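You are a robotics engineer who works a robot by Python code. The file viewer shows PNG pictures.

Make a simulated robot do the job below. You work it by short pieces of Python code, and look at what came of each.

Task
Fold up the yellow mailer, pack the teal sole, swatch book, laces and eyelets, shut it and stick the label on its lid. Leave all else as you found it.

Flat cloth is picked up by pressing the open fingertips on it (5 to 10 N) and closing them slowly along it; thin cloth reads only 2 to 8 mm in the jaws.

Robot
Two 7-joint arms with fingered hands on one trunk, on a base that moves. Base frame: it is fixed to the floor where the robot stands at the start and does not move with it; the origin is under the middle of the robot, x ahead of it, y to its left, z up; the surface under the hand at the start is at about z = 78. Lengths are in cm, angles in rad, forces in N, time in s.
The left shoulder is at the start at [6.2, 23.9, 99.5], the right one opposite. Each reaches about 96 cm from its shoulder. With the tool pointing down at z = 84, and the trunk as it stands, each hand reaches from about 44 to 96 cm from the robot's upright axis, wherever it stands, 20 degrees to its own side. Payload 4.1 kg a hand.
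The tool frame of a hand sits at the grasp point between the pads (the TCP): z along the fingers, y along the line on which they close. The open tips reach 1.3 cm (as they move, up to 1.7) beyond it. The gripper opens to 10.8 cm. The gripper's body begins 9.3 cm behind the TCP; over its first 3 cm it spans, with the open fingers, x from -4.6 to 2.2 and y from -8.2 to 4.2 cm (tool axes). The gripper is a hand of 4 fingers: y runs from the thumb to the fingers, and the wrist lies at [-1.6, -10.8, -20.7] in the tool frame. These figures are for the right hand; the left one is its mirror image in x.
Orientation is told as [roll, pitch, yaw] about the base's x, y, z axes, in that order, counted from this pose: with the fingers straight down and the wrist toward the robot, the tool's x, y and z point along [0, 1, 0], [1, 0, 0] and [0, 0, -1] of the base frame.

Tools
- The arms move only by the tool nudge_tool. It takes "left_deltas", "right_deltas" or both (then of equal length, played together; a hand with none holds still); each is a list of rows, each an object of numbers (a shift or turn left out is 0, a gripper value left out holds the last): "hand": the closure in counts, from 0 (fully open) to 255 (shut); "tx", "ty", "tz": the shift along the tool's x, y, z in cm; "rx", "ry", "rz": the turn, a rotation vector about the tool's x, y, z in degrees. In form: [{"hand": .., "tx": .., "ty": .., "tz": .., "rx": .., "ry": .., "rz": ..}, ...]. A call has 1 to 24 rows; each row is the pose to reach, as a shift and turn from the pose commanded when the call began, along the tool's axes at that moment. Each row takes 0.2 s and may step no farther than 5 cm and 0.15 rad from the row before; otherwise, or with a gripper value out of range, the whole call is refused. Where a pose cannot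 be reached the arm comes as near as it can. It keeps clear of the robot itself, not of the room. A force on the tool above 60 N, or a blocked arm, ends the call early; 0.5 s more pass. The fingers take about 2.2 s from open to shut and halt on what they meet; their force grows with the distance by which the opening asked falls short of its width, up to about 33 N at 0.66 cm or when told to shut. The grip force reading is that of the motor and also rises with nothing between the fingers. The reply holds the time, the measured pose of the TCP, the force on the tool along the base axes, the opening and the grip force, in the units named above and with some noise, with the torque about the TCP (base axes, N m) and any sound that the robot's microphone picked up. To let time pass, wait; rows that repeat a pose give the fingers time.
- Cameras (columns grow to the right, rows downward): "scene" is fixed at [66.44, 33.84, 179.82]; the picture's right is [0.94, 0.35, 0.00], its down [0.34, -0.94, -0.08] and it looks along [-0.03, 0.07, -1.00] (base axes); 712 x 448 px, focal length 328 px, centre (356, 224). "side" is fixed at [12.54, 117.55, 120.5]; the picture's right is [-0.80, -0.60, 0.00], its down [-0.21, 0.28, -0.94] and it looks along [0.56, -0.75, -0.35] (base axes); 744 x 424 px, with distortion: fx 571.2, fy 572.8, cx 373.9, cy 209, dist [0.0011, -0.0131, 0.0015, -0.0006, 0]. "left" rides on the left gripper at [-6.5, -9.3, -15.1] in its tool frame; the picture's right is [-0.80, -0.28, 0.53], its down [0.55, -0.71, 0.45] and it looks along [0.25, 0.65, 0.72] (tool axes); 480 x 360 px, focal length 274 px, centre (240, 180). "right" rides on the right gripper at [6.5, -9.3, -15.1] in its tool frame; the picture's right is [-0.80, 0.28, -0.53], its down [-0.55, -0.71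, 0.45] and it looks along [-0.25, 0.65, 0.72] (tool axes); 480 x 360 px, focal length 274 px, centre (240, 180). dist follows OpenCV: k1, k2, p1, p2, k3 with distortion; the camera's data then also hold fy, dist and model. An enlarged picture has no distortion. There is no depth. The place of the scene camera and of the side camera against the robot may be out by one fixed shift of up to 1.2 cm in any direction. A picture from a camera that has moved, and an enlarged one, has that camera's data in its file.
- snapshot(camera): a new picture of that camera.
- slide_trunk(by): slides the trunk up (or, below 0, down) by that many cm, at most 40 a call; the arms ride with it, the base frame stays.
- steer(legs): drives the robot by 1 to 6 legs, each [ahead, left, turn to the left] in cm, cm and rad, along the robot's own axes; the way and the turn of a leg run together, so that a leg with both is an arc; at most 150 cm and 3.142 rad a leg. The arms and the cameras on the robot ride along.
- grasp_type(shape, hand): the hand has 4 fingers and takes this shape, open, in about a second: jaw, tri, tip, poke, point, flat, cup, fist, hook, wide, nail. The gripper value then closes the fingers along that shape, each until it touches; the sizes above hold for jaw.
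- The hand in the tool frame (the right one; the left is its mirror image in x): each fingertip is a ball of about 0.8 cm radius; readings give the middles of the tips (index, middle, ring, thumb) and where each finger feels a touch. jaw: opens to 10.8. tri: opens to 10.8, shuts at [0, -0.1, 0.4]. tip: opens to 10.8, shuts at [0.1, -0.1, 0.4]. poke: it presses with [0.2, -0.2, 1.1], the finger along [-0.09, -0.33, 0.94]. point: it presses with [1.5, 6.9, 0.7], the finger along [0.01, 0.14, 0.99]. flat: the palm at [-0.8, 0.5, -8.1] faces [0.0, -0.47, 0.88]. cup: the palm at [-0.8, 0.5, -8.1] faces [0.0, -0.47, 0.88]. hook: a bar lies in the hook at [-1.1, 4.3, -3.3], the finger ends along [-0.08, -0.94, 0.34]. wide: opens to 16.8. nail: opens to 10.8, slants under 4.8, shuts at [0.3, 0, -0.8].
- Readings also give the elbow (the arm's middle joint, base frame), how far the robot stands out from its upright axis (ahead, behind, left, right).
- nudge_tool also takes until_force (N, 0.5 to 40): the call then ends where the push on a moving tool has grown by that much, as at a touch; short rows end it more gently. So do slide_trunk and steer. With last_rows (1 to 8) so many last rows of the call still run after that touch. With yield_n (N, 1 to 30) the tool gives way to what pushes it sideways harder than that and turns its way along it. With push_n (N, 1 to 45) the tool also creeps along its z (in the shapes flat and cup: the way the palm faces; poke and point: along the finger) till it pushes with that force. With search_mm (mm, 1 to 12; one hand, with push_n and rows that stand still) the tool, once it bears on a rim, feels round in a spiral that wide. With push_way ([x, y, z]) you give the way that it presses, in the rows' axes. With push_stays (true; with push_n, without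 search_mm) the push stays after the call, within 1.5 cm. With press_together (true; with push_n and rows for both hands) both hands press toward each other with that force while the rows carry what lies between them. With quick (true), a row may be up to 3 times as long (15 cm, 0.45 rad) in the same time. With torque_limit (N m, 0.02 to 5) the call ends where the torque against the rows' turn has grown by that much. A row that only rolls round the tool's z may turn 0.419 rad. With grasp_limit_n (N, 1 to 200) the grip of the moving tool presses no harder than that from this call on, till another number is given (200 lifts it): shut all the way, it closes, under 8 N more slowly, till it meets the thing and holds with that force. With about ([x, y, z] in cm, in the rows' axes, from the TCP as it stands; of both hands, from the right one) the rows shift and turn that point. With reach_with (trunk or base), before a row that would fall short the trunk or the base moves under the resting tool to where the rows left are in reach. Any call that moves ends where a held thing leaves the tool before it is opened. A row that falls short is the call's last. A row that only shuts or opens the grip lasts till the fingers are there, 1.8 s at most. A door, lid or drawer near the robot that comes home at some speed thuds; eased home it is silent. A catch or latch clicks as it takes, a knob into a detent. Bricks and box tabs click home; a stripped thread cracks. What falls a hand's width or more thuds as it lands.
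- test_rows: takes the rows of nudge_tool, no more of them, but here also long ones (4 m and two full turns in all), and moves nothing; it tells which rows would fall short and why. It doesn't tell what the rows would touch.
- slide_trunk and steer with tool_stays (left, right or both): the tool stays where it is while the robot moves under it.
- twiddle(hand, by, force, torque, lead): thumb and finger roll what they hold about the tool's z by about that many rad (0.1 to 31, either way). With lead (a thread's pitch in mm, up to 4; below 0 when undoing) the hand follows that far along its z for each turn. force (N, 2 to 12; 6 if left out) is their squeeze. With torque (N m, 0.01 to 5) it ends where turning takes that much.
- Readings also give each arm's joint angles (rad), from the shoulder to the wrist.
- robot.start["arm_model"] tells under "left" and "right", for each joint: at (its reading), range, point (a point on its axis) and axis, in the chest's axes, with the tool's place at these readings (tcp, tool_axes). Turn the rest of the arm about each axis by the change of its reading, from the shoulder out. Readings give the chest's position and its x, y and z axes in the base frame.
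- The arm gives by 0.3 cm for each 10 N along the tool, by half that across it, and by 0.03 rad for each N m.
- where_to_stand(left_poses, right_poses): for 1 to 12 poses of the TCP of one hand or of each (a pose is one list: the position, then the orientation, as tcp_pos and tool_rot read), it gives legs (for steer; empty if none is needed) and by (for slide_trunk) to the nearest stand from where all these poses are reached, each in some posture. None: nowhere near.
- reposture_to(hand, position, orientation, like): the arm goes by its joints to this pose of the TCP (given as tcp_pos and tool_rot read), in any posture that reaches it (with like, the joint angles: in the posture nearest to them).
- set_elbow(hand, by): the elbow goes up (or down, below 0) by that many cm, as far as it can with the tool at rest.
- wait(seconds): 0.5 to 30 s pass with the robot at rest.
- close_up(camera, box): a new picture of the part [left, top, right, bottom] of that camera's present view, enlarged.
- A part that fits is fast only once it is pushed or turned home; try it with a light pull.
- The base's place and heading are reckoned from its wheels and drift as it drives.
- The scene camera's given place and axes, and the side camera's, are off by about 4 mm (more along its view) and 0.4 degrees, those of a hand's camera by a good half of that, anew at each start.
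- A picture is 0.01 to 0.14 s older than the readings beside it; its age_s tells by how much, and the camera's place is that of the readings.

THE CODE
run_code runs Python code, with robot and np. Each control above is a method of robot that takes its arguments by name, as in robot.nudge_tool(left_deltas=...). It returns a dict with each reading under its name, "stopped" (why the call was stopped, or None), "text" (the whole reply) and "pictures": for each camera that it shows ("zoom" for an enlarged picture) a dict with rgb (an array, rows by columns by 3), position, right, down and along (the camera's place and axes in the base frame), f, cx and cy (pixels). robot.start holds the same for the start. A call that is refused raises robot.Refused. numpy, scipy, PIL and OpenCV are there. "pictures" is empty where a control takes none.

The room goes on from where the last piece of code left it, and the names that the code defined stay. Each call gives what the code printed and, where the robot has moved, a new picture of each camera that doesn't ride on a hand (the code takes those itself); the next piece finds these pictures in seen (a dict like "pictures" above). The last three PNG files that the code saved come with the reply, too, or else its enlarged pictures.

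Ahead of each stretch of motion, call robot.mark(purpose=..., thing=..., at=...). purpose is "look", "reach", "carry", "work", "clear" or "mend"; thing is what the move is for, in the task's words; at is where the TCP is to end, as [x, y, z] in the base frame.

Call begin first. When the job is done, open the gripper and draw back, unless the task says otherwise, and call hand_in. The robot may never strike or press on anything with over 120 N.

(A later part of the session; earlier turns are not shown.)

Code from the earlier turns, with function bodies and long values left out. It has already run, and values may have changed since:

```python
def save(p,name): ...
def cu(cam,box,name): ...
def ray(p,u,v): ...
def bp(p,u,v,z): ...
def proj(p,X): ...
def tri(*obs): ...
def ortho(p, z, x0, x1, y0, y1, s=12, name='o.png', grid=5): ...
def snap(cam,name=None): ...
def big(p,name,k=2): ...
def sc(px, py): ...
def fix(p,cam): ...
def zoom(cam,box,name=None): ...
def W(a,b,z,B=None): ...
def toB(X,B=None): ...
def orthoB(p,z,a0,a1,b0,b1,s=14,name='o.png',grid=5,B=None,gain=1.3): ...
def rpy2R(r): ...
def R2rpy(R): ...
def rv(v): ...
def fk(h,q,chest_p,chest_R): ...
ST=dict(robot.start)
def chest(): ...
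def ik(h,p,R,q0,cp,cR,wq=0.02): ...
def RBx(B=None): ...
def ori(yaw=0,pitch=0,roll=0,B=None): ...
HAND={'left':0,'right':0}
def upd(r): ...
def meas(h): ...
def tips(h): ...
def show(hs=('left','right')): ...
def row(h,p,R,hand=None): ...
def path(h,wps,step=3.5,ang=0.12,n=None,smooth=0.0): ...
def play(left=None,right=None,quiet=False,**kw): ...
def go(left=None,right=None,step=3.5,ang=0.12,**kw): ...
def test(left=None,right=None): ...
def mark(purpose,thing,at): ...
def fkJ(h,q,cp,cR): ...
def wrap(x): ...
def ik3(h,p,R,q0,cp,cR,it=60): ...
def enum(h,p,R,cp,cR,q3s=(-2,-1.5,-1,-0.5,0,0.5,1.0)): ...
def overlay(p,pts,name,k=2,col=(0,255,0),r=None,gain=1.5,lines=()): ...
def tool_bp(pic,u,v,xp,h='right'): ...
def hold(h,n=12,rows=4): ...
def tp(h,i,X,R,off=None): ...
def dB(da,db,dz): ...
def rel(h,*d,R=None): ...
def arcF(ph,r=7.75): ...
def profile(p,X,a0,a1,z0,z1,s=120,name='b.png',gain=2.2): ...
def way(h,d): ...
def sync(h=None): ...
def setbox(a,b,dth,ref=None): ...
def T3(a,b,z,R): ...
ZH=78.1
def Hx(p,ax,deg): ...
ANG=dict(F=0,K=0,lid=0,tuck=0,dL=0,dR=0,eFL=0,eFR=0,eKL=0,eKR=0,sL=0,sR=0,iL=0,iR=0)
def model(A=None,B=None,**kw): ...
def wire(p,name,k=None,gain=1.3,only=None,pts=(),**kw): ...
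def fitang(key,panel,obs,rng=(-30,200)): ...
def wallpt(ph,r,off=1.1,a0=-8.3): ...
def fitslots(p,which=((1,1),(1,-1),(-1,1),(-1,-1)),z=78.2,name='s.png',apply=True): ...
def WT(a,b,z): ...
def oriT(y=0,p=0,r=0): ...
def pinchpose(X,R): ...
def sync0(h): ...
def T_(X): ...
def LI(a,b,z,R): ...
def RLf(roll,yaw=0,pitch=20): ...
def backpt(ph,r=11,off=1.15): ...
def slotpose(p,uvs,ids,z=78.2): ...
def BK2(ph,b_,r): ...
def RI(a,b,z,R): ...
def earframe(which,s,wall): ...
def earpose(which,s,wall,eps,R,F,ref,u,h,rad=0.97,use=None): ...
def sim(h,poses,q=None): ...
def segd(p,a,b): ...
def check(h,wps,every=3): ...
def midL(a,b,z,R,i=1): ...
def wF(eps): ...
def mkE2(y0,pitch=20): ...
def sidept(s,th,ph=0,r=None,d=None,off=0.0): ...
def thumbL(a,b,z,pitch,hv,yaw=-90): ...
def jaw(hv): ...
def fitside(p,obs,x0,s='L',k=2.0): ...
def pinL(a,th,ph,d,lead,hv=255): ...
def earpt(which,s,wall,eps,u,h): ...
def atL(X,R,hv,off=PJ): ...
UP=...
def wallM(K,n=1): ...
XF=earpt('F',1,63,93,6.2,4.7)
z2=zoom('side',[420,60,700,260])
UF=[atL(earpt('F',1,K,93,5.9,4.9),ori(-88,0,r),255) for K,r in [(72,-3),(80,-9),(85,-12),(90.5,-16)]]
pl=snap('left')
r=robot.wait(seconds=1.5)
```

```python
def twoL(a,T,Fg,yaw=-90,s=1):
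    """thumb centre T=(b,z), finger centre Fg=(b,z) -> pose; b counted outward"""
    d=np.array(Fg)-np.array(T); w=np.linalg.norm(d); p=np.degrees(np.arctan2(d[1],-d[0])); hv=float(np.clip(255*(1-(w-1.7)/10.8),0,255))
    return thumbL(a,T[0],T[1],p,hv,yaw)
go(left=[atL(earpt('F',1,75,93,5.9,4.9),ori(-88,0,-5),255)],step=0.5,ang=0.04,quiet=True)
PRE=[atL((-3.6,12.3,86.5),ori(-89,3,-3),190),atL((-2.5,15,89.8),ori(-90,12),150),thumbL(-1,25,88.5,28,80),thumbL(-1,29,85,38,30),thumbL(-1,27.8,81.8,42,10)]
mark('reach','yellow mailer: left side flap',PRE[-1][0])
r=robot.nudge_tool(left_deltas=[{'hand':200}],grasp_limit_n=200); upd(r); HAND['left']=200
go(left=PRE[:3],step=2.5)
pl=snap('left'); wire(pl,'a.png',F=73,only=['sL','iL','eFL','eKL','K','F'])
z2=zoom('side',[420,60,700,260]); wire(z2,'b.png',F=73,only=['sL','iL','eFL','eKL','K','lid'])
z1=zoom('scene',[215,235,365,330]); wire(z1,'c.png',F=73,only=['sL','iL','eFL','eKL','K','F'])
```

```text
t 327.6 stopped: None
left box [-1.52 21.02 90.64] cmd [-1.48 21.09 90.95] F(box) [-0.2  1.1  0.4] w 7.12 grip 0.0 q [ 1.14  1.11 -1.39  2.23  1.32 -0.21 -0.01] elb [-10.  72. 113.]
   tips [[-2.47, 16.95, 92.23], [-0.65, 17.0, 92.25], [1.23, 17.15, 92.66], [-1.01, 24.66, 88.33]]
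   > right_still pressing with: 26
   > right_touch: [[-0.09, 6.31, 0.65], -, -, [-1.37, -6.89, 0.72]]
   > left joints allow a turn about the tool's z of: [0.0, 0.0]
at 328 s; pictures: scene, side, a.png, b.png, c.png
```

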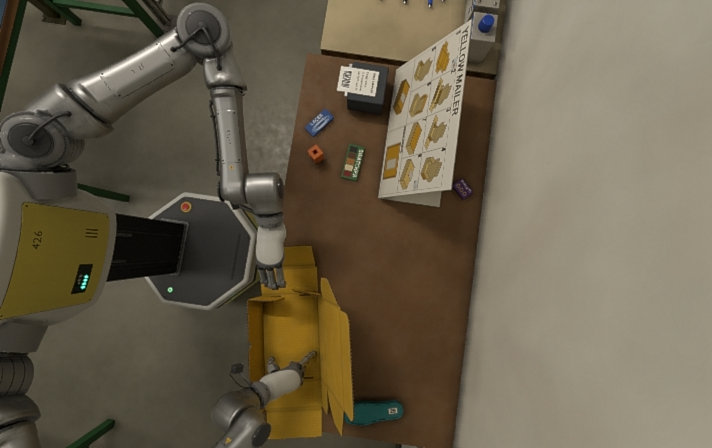

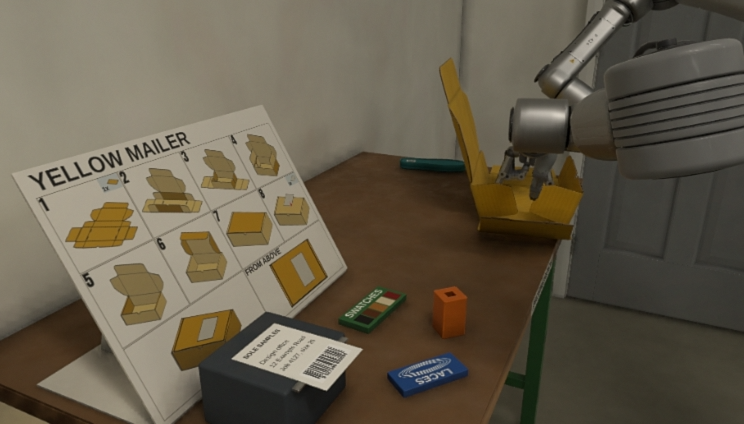

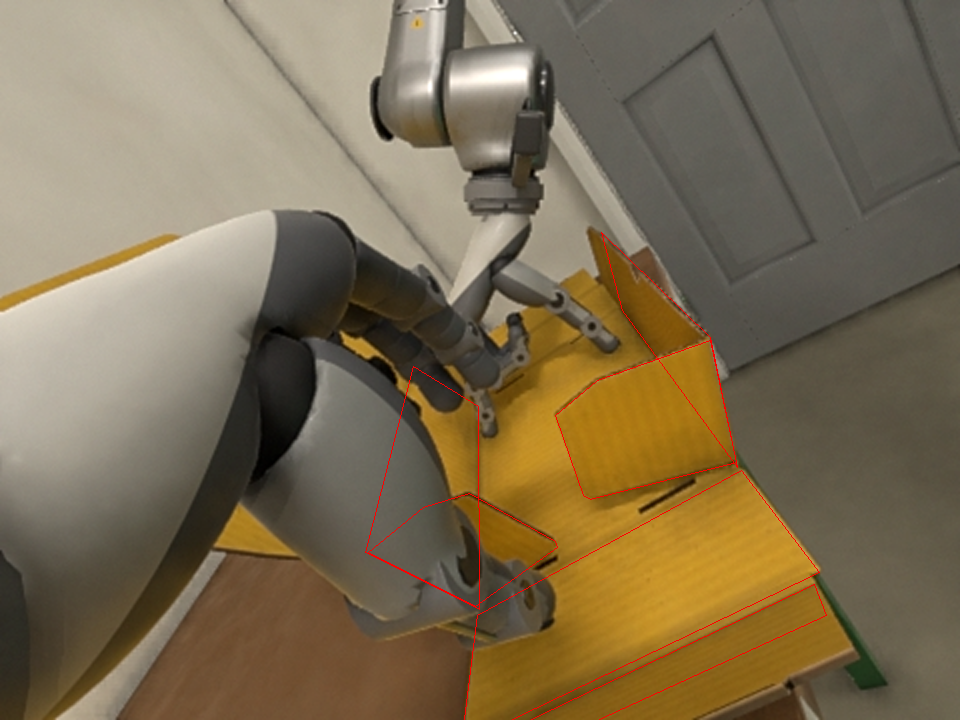

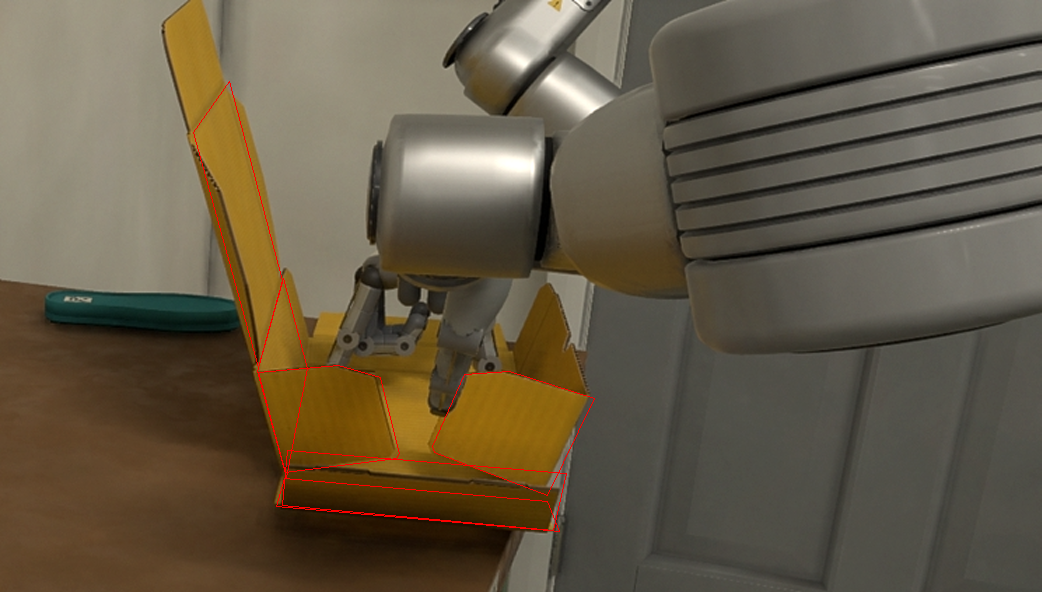

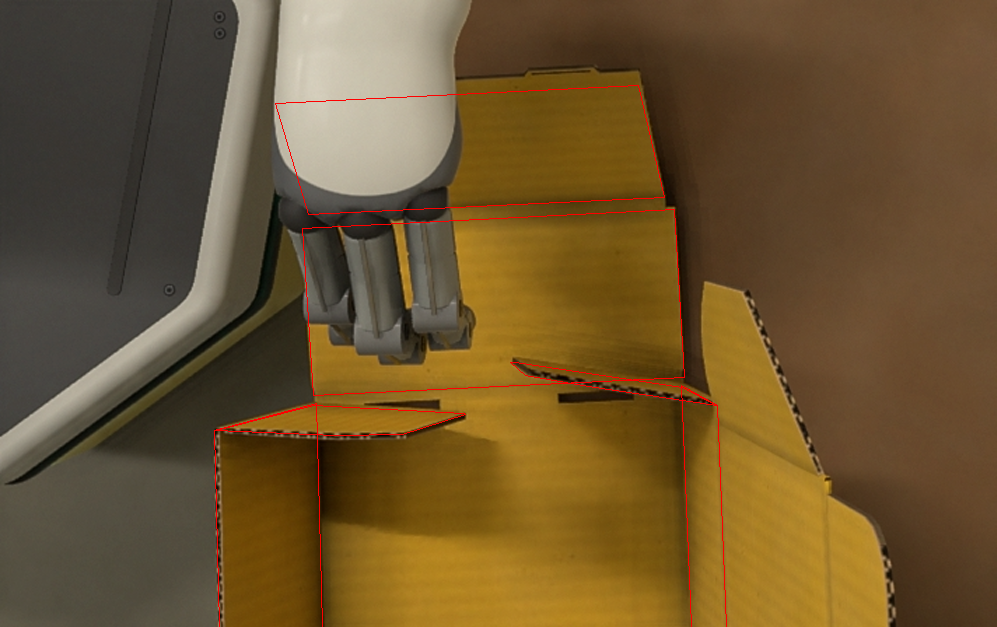

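```python
ANG.update(F=73,K=72,iL=31)
def edge_in_tool(w,th,ph,s=1,a=-1):
    X=W(a,*sidept(s,th,ph,d=7.6)); return np.round((w[1].T@(X-w[0]))[1:],1)
RS=[]
for th,ph,d,r_,p in [(8,31,5.2,None,42),(14,44,3.8,None,44),(24,47,2.2,None,48),(36,42,0.7,None,55),(48,35,None,7.7,62),(62,32,None,7.3,67),(76,31,None,7.0,70),(89,31,None,6.9,72)]:
    T=sidept(1,th,ph,d=d,r=r_,off=0.97); w=thumbL(-0.8,*T,p,0); RS.append(w); print(th,np.round(T,1),edge_in_tool(w,th,ph))
PRE2=[thumbL(-1,28.8,86,36,40),thumbL(-1,29,82.3,41,10)]
test(left=PRE2+RS); check('left',PRE2+RS)
```

```text
8 [25.9 82. ] [-5.7 -2.2]
14 [23.9 83.1] [-4.6 -3.2]
24 [22.1 83.6] [-2.8 -3.9]
36 [20.7 83.8] [-0.9 -4.1]
48 [18.7 83.2] [ 1.3 -4.4]
62 [17.1 84.1] [ 2.6 -2.4]
76 [15.5 84.7] [3.2 0. ]
89 [13.9 85. ] [3.  2.5]
every row is in reach
left fingertips at the last pose, as now bent (base frame): [[50.7, 12.2, 94.9], [52.3, 13.0, 94.9], [53.9, 14.1, 95.1], [50.9, 15.4, 86.8]]
min dist to orange 17.9 err 0.01 margins [1.56 0.88 1.14 0.28 0.57 1.41 1.59] elbow z 84 end q [ 0.41  0.48 -0.49  1.86  2.3  -0.6  -1.41] end elbow [-40.  39.  84.]
at 328 s; pictures: scene, side
```

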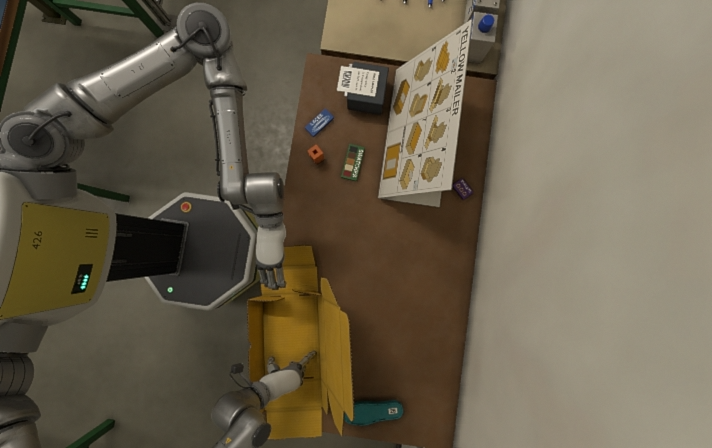

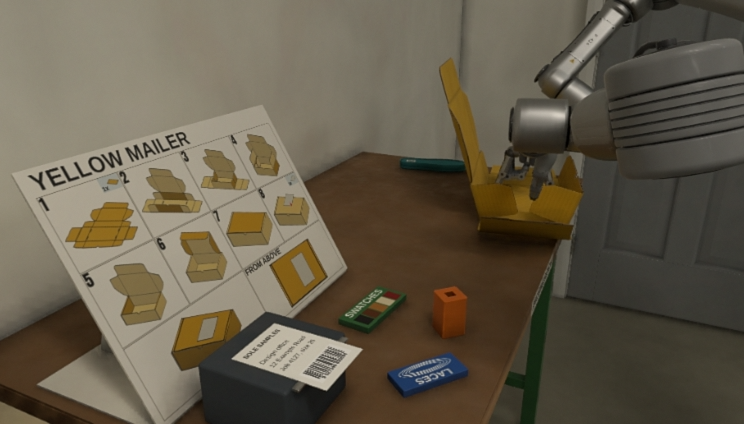

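```python
go(left=PRE2,step=2.5,quiet=True)
mark('work','yellow mailer: left side wall up',RS[-1][0])
go(left=RS,step=1.6,ang=0.1,until_force=9)
pl=snap('left'); wire(pl,'a.png',sL=89,iL=31,eKL=90,only=['sL','iL','eFL','eKL','K','F'])
z2=zoom('side',[420,60,700,260]); wire(z2,'b.png',sL=89,iL=31,eKL=90,only=['sL','iL','eFL','eKL','K','lid'])
snap('right','c.png')
```

```text
t 333.1 stopped: stopped in row 8 (left hand): the force on the tool changed by as much as was asked; the commanded pose now lies on the row's line, as far along as the tool got
left box [-1.33 16.98 88.97] cmd [-1.34 16.91 88.94] F(box) [0.7 2.2 0.6] w 10.13 grip 0.1 q [ 0.52  0.76 -0.68  2.01  2.15 -0.44 -1.14] elb [-18.  70.  91.]
   tips [[-2.29, 13.31, 93.73], [-0.25, 13.21, 93.8], [1.47, 13.59, 94.19], [-0.62, 20.1, 83.93]]
   > left_touch: [-, -, -, [0.7, -5.87, 0.89]]
   > right_still pressing with: 26
   > right_touch: [[-0.07, 6.31, 0.71], -, -, [-1.4, -6.76, 0.66]]
   > left joints allow a turn about the tool's z of: [6.283, -1.222]
   > stopped in row 8 (left hand): the force on the tool changed by as much as was asked; the commanded pose now lies on the row's line, as far along as the tool got
at 336 s; pictures: scene, side, a.png, b.png, c.png
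```

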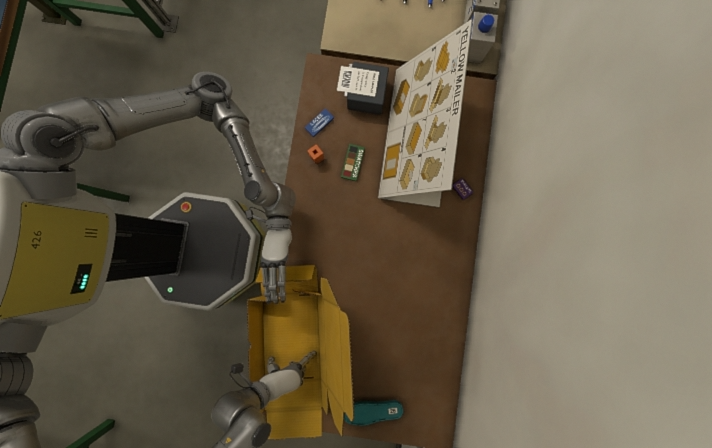

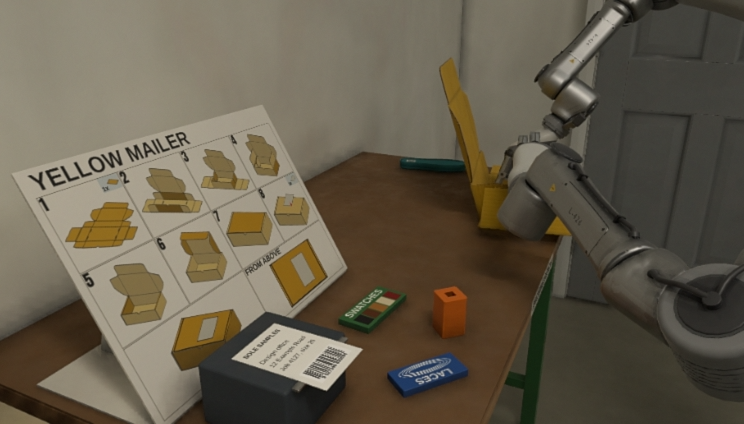

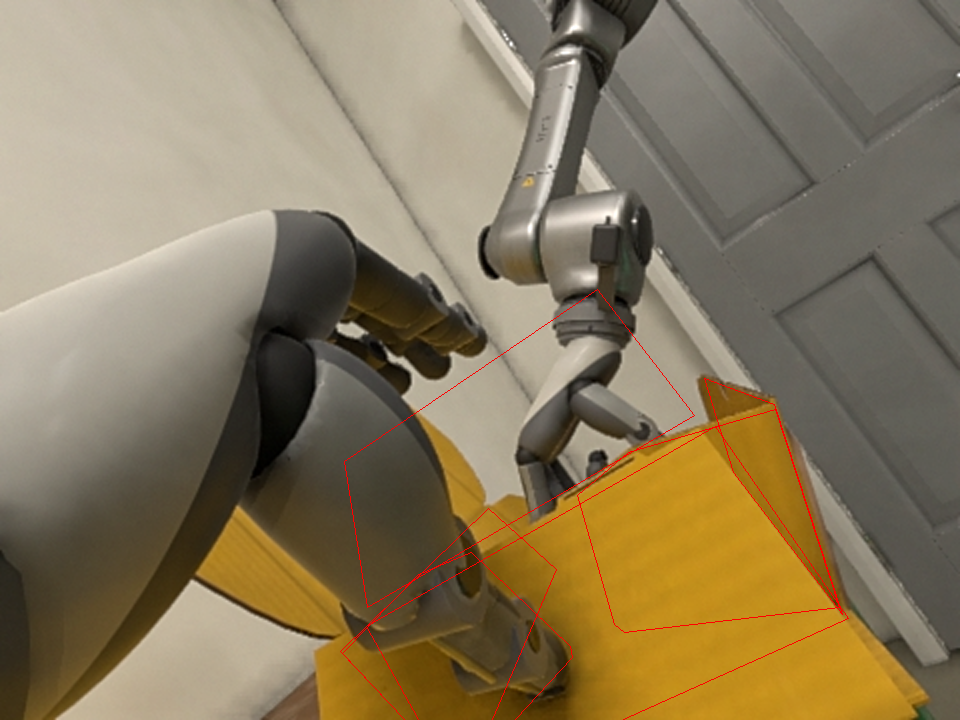

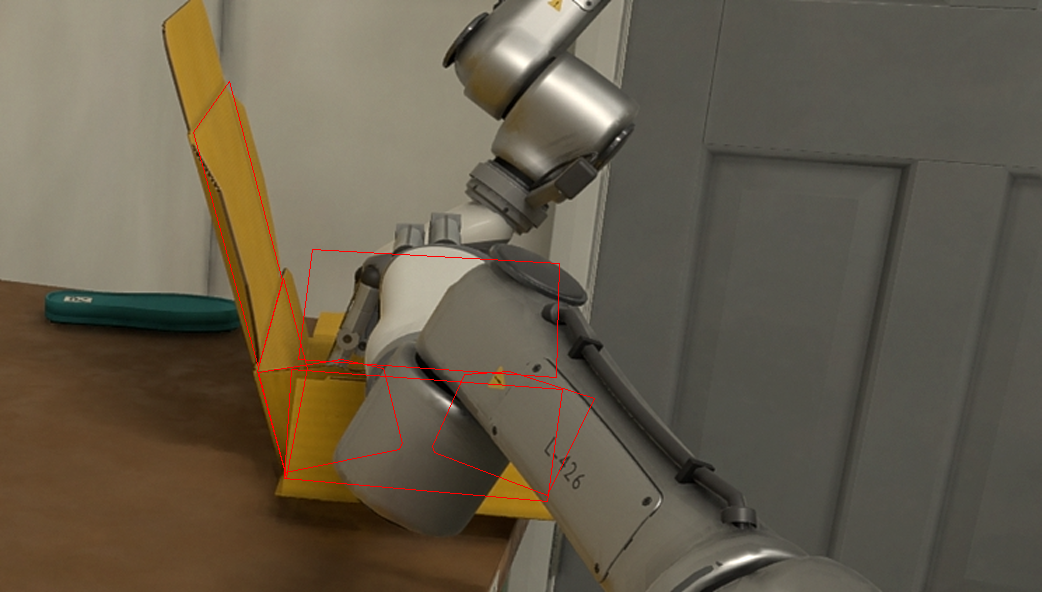

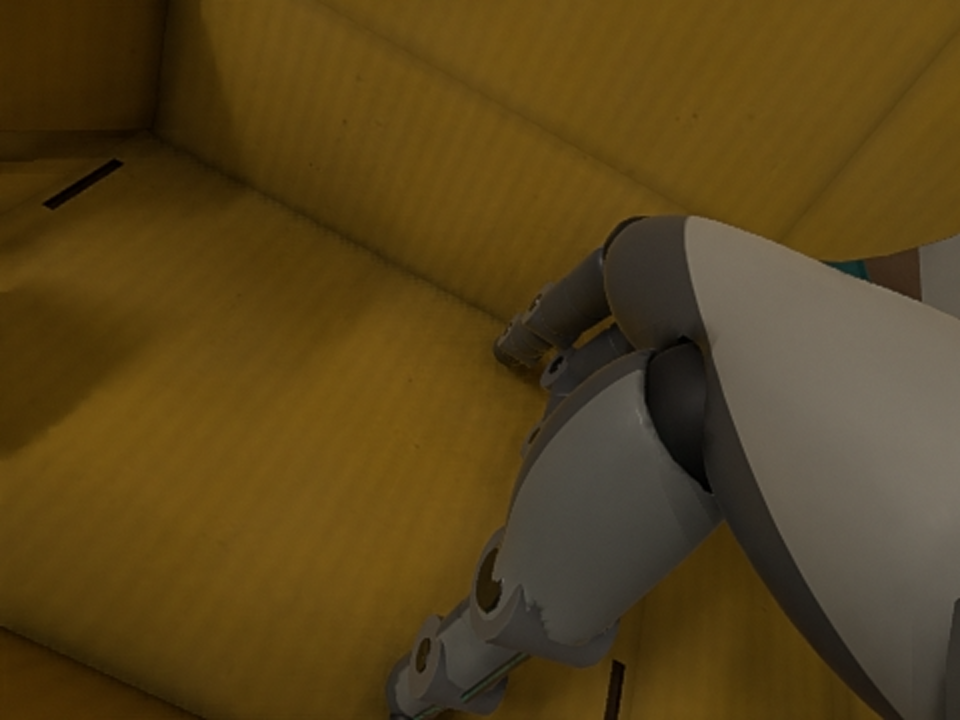

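```python
x=fitside(pl,[('i',1,708,428),('s',1,925,700)],[14,95])
wire(pl,'a.png',sL=x[0],iL=x[1],only=['sL','iL','eFL'])
wire(z2,'b.png',sL=x[0],iL=x[1],only=['sL','iL','eFL','eKL','K','lid'])
q=np.array(ST['left_joint angles']); cp,cR=chest(); print(np.round(T_(fk('left',q,cp,cR)[2]),1))
zoom('scene',[170,100,370,330],'c.png')
```

```text
[ 13.1 116.1] [-10.7   7.5  -4.7   3.3]
[[-58.9  16.9 114.5]
 [-57.9  24.2 114.8]
 [-52.8  31.7 107.8]
 [-38.4  47.5  91.3]
 [-30.2  40.1  92. ]
 [-15.1  22.2  91.4]
 [-14.   16.9  91.8]]
at 338 s; pictures: a.png, b.png, c.png
```

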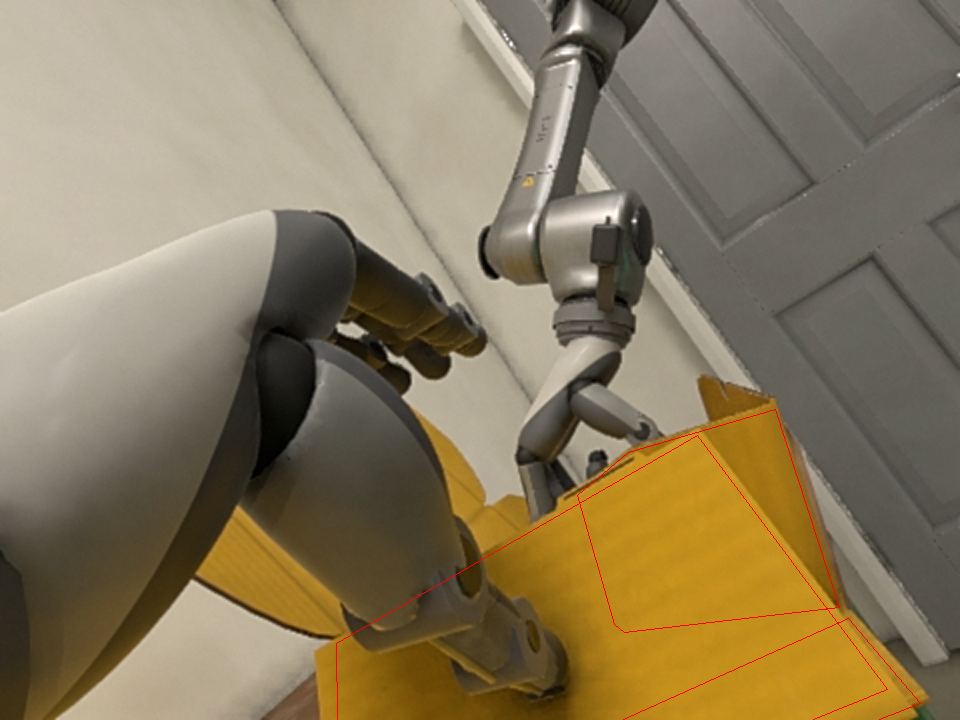

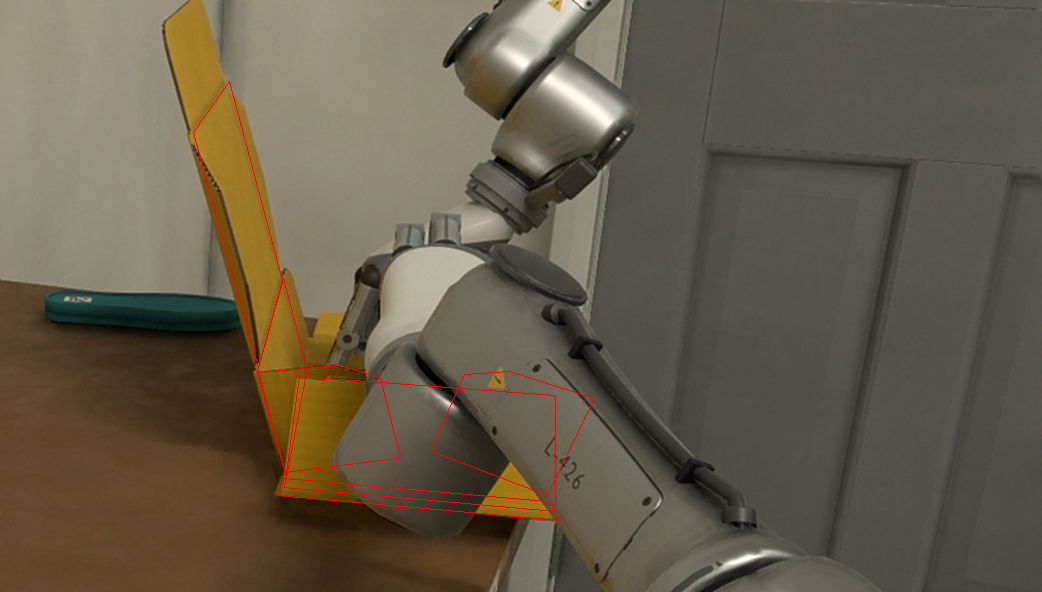

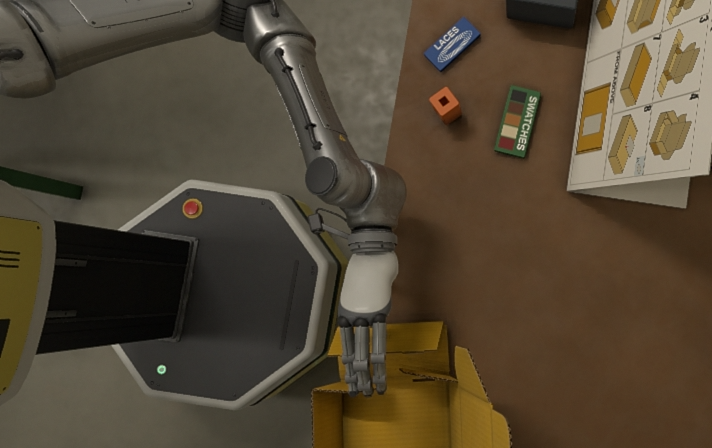

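```python
sync0('left')
DN=[thumbL(-0.8,22.2,82.6,54,0),thumbL(-0.8,22.9,80.6,52,0),thumbL(-0.8,22.0,79.2,50,0),thumbL(-0.8,20.6,79.15,50,0)]
RS=[]
for th,ph,r_,p in [(20,45,7.4,50),(33,45,7.3,52),(47,45,7.2,55),(62,45,7.1,58),(76,45,7.0,60),(89,45,6.9,62)]:
    T=sidept(1,th,ph,r=r_,off=0.97); w=thumbL(-0.8,*T,p,0); RS.append(w); print(th,np.round(T,1),edge_in_tool(w,th,ph))
check('left',DN+RS)
mark('work','yellow mailer: left side wall up',RS[-1][0])
go(left=DN+RS[:3],step=1.2,ang=0.08,until_force=11)
pl=snap('left'); wire(pl,'a.png',sL=47,iL=45,only=['sL','iL','eFL','eKL','K','F'])
z2=zoom('side',[420,60,700,260]); wire(z2,'b.png',sL=47,iL=45,only=['sL','iL','eFL','eKL','K','lid'])
```

```text
20 [20.1 79.7] [-2.3 -8. ]
33 [19.5 81.3] [-0.3 -6.8]
47 [18.5 82.7] [ 1.6 -4.8]
62 [17.  83.9] [ 2.8 -2.2]
76 [15.5 84.7] [3.2 0.3]
89 [13.9 85. ] [3.  2.7]
min dist to orange 17.0 err 0.0 margins [1.66 1.02 1.75 0.49 0.72 1.55 1.84] elbow z 89 end q [ 0.55  0.62 -0.69  1.95  2.12 -0.4  -1.16] end elbow [-36.  43.  89.]
t 342.5 stopped: stopped in row 7 (left hand): the force on the tool changed by as much as was asked; the commanded pose now lies on the row's line, as far along as the tool got
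left box [-1.48 17.84 84.23] cmd [-1.46 17.65 84.14] F(box) [-1.5  7.   1. ] w 10.28 grip 0.0 q [ 0.58  0.83 -0.83  2.    2.06 -0.37 -1.06] elb [-16.  71.  94.]
   tips [[-2.39, 13.56, 88.45], [-0.35, 13.46, 88.49], [1.37, 13.8, 88.92], [-0.86, 21.7, 79.59]]
   > left_touch: [-, -, -, [0.67, -5.82, 0.7]]
   > right_still pressing with: 26
   > right_touch: [[-0.03, 6.46, 0.63], -, -, [-1.41, -6.78, 0.71]]
   > left joints allow a turn about the tool's z of: [6.283, -1.047]
   > stopped in row 7 (left hand): the force on the tool changed by as much as was asked; the commanded pose now lies on the row's line, as far along as the tool got
at 342 s; pictures: scene, side, a.png, b.png
```

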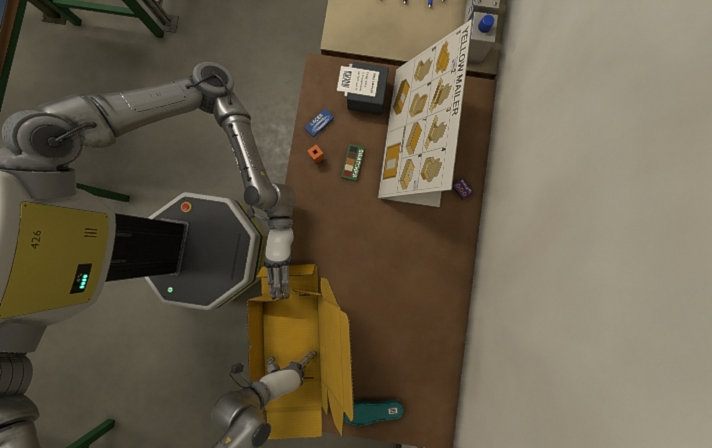

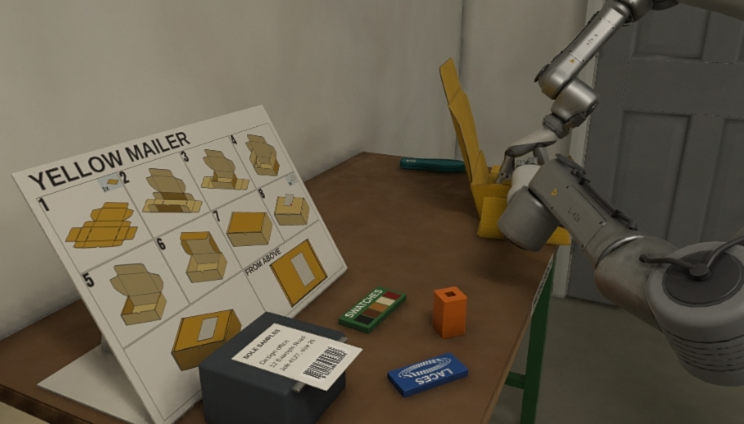

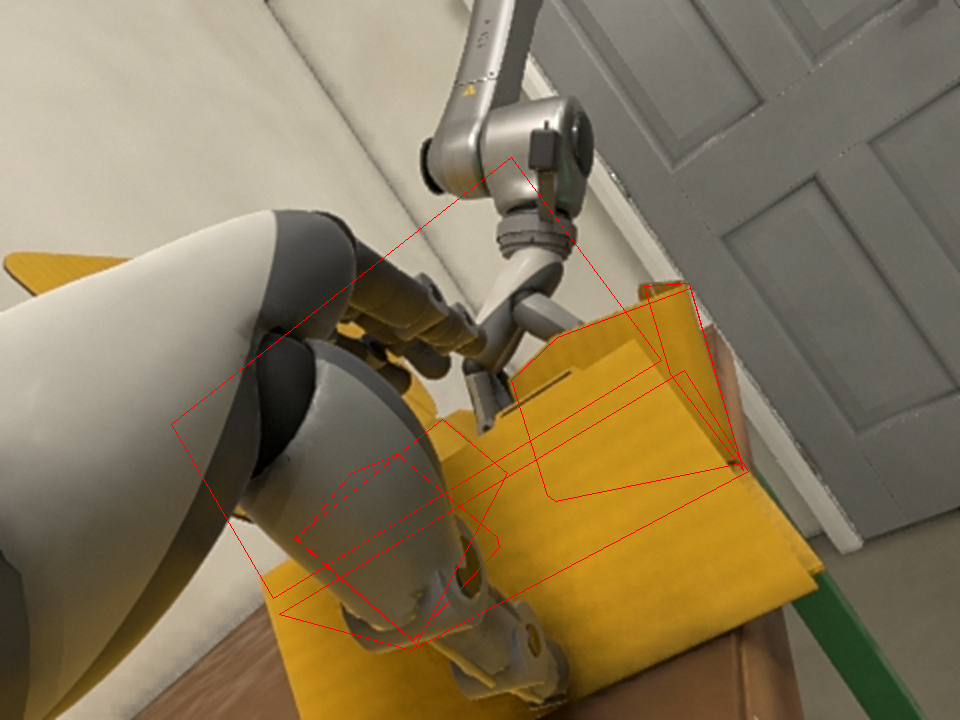

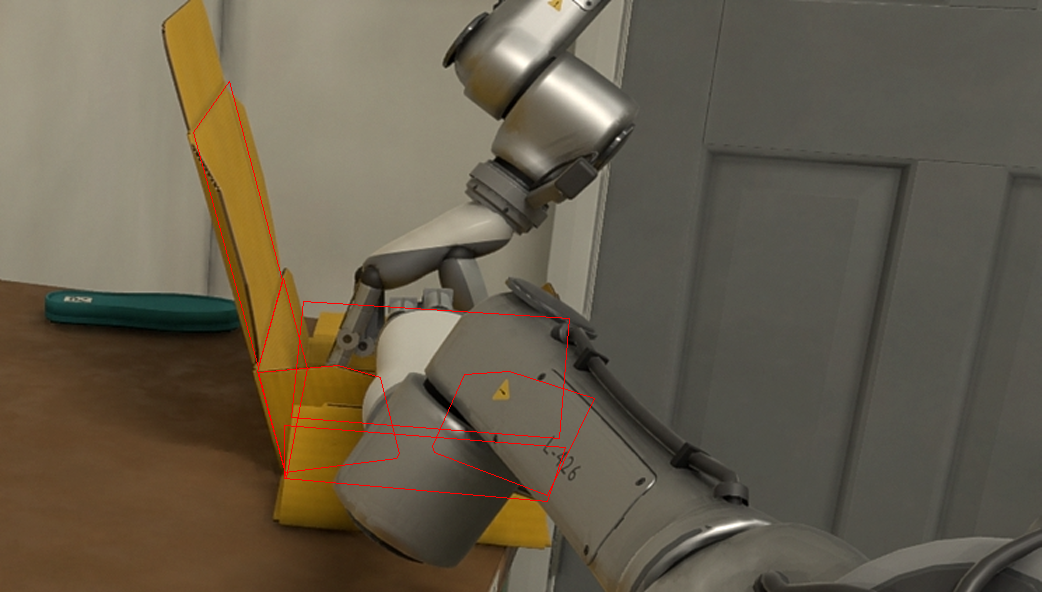

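```python
def jaw(hv):
    u=hv/255; return np.array([0.72*(1-u),-(5.9-4.85*u),0.33]),np.array([0,6.2-5.4*u,0.42])
sync0('left')
OV=[thumbL(-2.5,23.6,80.2,51,20),thumbL(-7.4,23.8,79.5,52,50),thumbL(-7.6,23.2,76.9,52,70)]
mark('mend','yellow mailer: left side wall up',OV[-1][0])
go(left=OV,step=1.6,until_force=11)
pl=snap('left'); wire(pl,'a.png',sL=8,iL=50,only=['sL','iL','eFL'])
z1=zoom('scene',[215,215,365,310]); wire(z1,'c.png',sL=8,iL=50,only=['sL','iL','eFL','eKL','K','F'])
```

```text
t 347.3 stopped: None
left box [-8.15 20.52 80.72] cmd [-8.12 20.65 80.7 ] F(box) [-0.5 -0.6  0.3] w 7.88 grip 0.1 q [ 0.33  0.81 -0.73  2.09  2.1  -0.43 -1.25] elb [-23.  73.  89.]
   tips [[-9.03, 17.33, 84.22], [-7.22, 17.29, 84.21], [-5.45, 17.6, 84.38], [-7.56, 23.09, 76.85]]
   > right_still pressing with: 26
   > right_touch: [[-0.1, 6.34, 0.71], -, -, [-1.38, -6.8, 0.68]]
   > left joints allow a turn about the tool's z of: [5.585, -1.222]
at 347 s; pictures: scene, side, a.png, c.png
```

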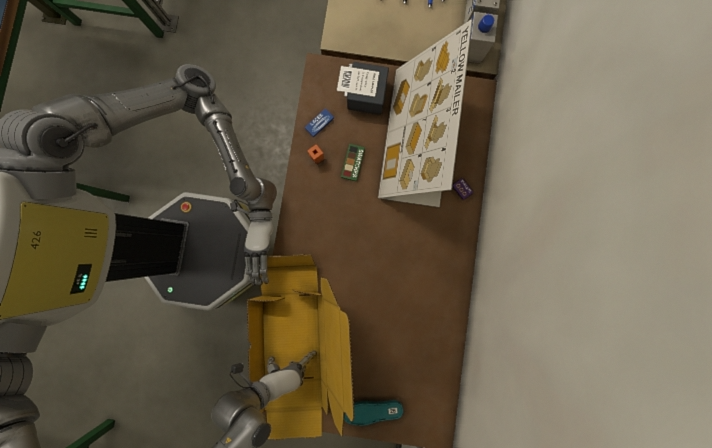

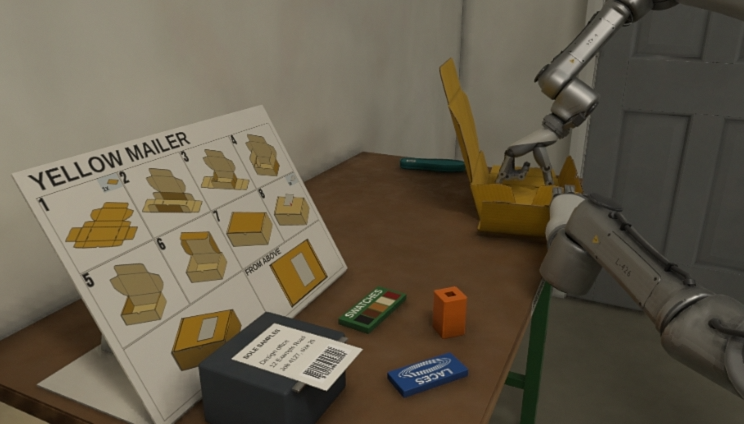

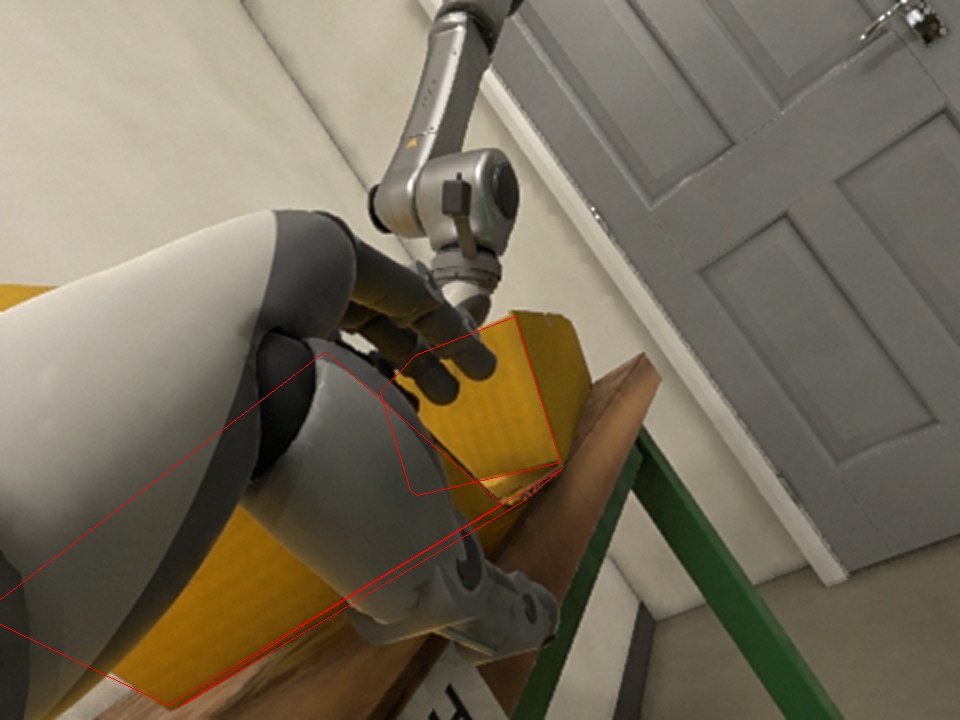

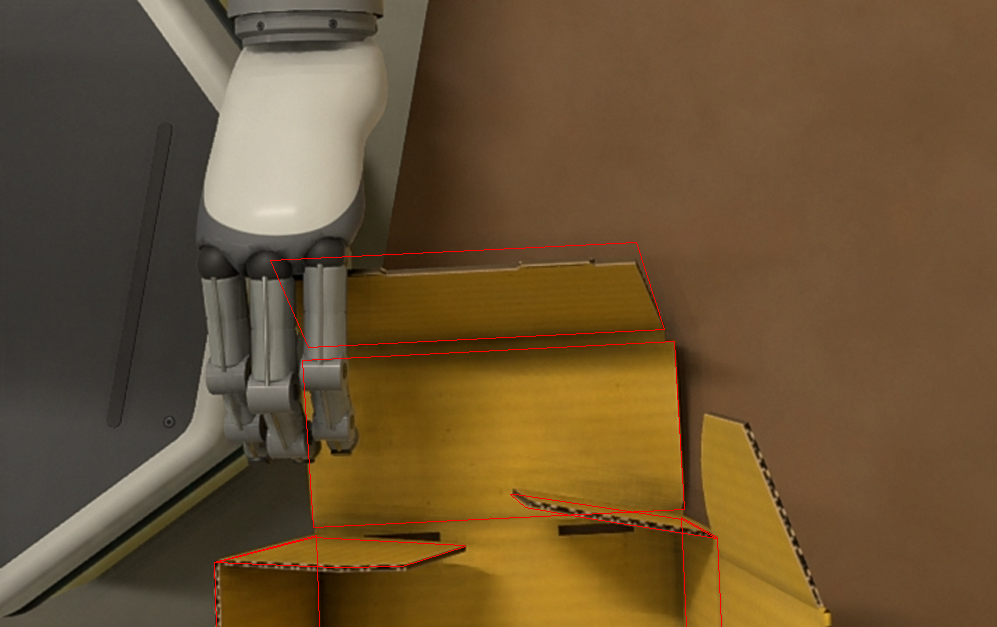

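```python
UND=[thumbL(-7.4,22.2,77.5,57,40),thumbL(-7.3,21.0,77.8,59,30),thumbL(-7.2,20.5,78.4,60,20)]
RS=[]
for a,th,ph,r_,p in [(-7,16,56,7.45,60),(-6,25,56,7.4,60),(-4,36,56,7.3,59),(-2,48,56,7.2,58),(-0.8,62,56,7.1,57),(-0.8,76,56,7.0,57),(-0.8,89,56,6.9,57)]:
    T=sidept(1,th,ph,r=r_,off=0.97); w=thumbL(a,*T,p,10); RS.append(w); print(th,np.round(T,1),edge_in_tool(w,th,ph))
check('left',UND+RS)
mark('work','yellow mailer: left side wall up',RS[-1][0])
go(left=UND+RS[:4],step=1.0,ang=0.08,until_force=11)
pl=snap('left'); wire(pl,'a.png',sL=48,iL=56,only=['sL','iL','eFL'])
z2=zoom('side',[420,60,700,260]); wire(z2,'b.png',sL=48,iL=56,only=['sL','iL','eFL','eKL','K','lid'])
```

```text
16 [20.3 79.2] [ 0.4 -6.6]
25 [20.  80.3] [ 1.4 -5.6]
36 [19.3 81.6] [ 2.3 -4.4]
48 [18.4 82.8] [ 3.1 -2.9]
62 [17.  83.9] [ 3.7 -0.9]
76 [15.5 84.7] [3.7 1.3]
89 [13.9 85. ] [3.4 3.4]
min dist to orange 18.8 err 0.0 margins [1.44 1.09 1.73 0.45 0.68 1.51 1.65] elbow z 86 end q [ 0.66  0.7  -0.83  1.98  2.08 -0.29 -1.06] end elbow [-34.  45.  93.]
t 352.2 stopped: None
left box [-2.82 15.4  87.77] cmd [-2.69 15.64 87.82] F(box) [-1.7  1.5 -1.3] w 10.19 grip 0.0 q [ 0.49  0.71 -0.69  2.    2.15 -0.43 -1.19] elb [-19.  68.  89.]
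   tips [[-3.7, 12.0, 92.57], [-1.82, 11.99, 92.54], [0.04, 12.35, 92.83], [-2.13, 18.27, 82.54]]
   > left_touch: [-, -, -, [0.74, -5.31, 0.48]]
   > right_still pressing with: 26
   > right_touch: [[-0.2, 6.28, 0.65], -, -, [-1.45, -6.89, 0.64]]
   > left joints allow a turn about the tool's z of: [6.283, -1.222]
at 352 s; pictures: scene, side, a.png, b.png
```

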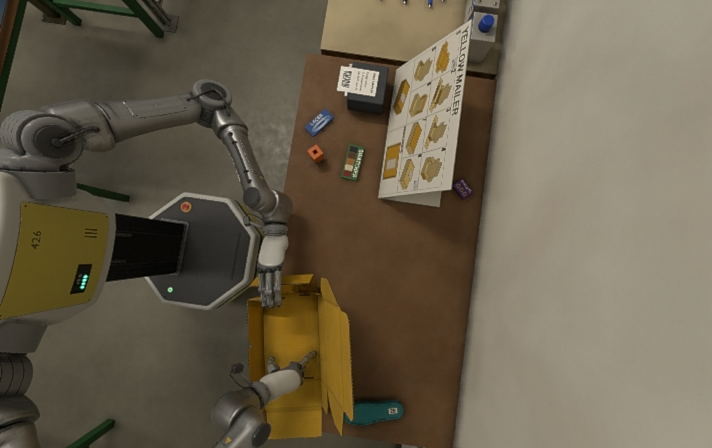

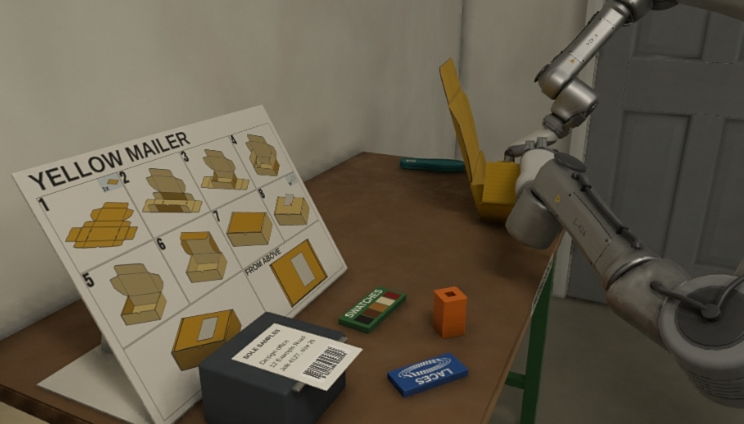

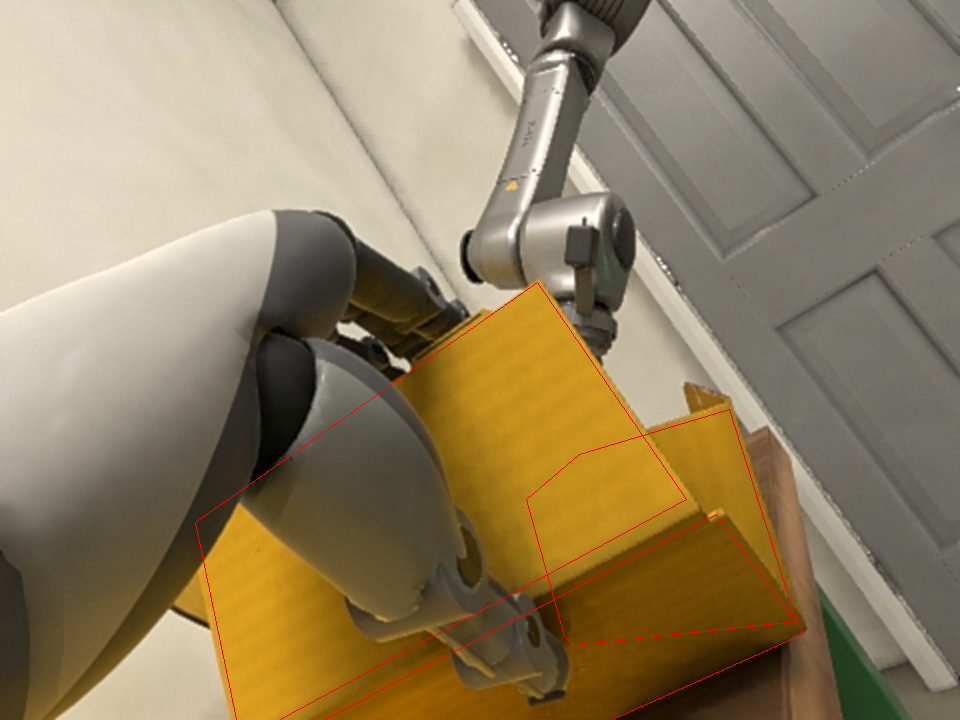

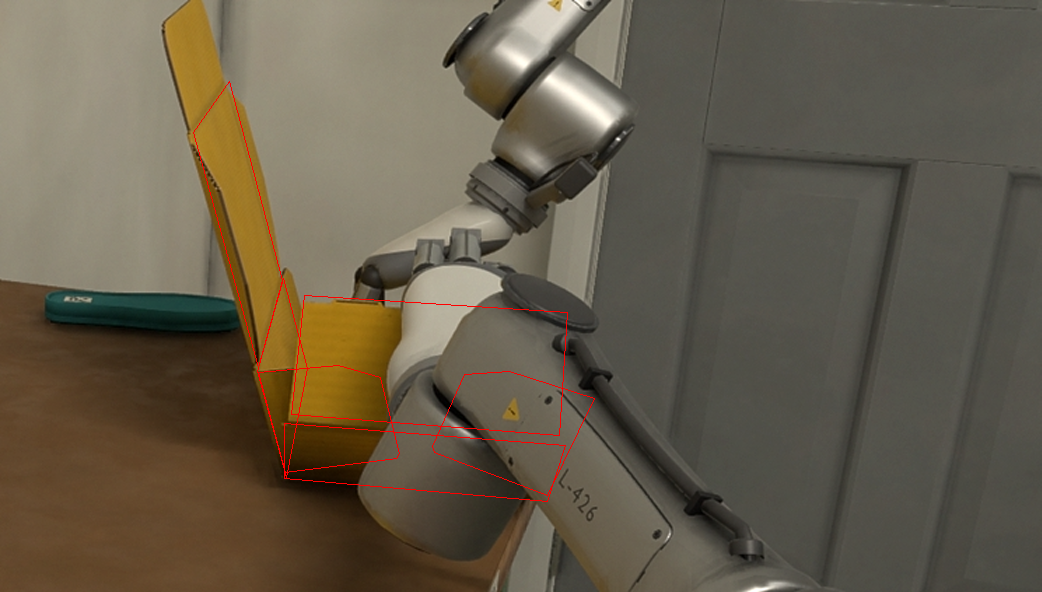

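```python
go(left=RS[4:],step=1.0,ang=0.08,until_force=9)
pl=snap('left'); wire(pl,'a.png',sL=89,iL=56,eKL=90,only=['sL','iL','eFL','F'])
z1=zoom('scene',[215,255,365,350]); wire(z1,'b.png',sL=89,iL=56,eKL=90,only=['sL','iL','eFL','eKL','K','F'])
pr=snap('right'); wire(pr,'c.png',sL=89,iL=56,eKL=90,only=['sL','iL','eFL','eKL','K','F'])
```

```text
t 354.8 stopped: None
left box [-1.52 11.09 89.95] cmd [-1.49 11.11 89.95] F(box) [ 0.1  2.7 -1.2] w 10.54 grip 0.1 q [ 0.66  0.7  -0.83  1.98  2.09 -0.29 -1.08] elb [-14.  66.  92.]
   tips [[-2.43, 7.59, 94.67], [-0.55, 7.59, 94.66], [1.31, 7.95, 94.97], [-0.81, 14.08, 84.83]]
   > left_touch: [-, -, -, [0.65, -5.52, 0.8]]
   > right_still pressing with: 26
   > right_touch: [[-0.11, 6.24, 0.74], -, -, [-1.37, -6.82, 0.68]]
   > left joints allow a turn about the tool's z of: [6.283, -1.047]
at 355 s; pictures: scene, side, a.png, b.png, c.png
```

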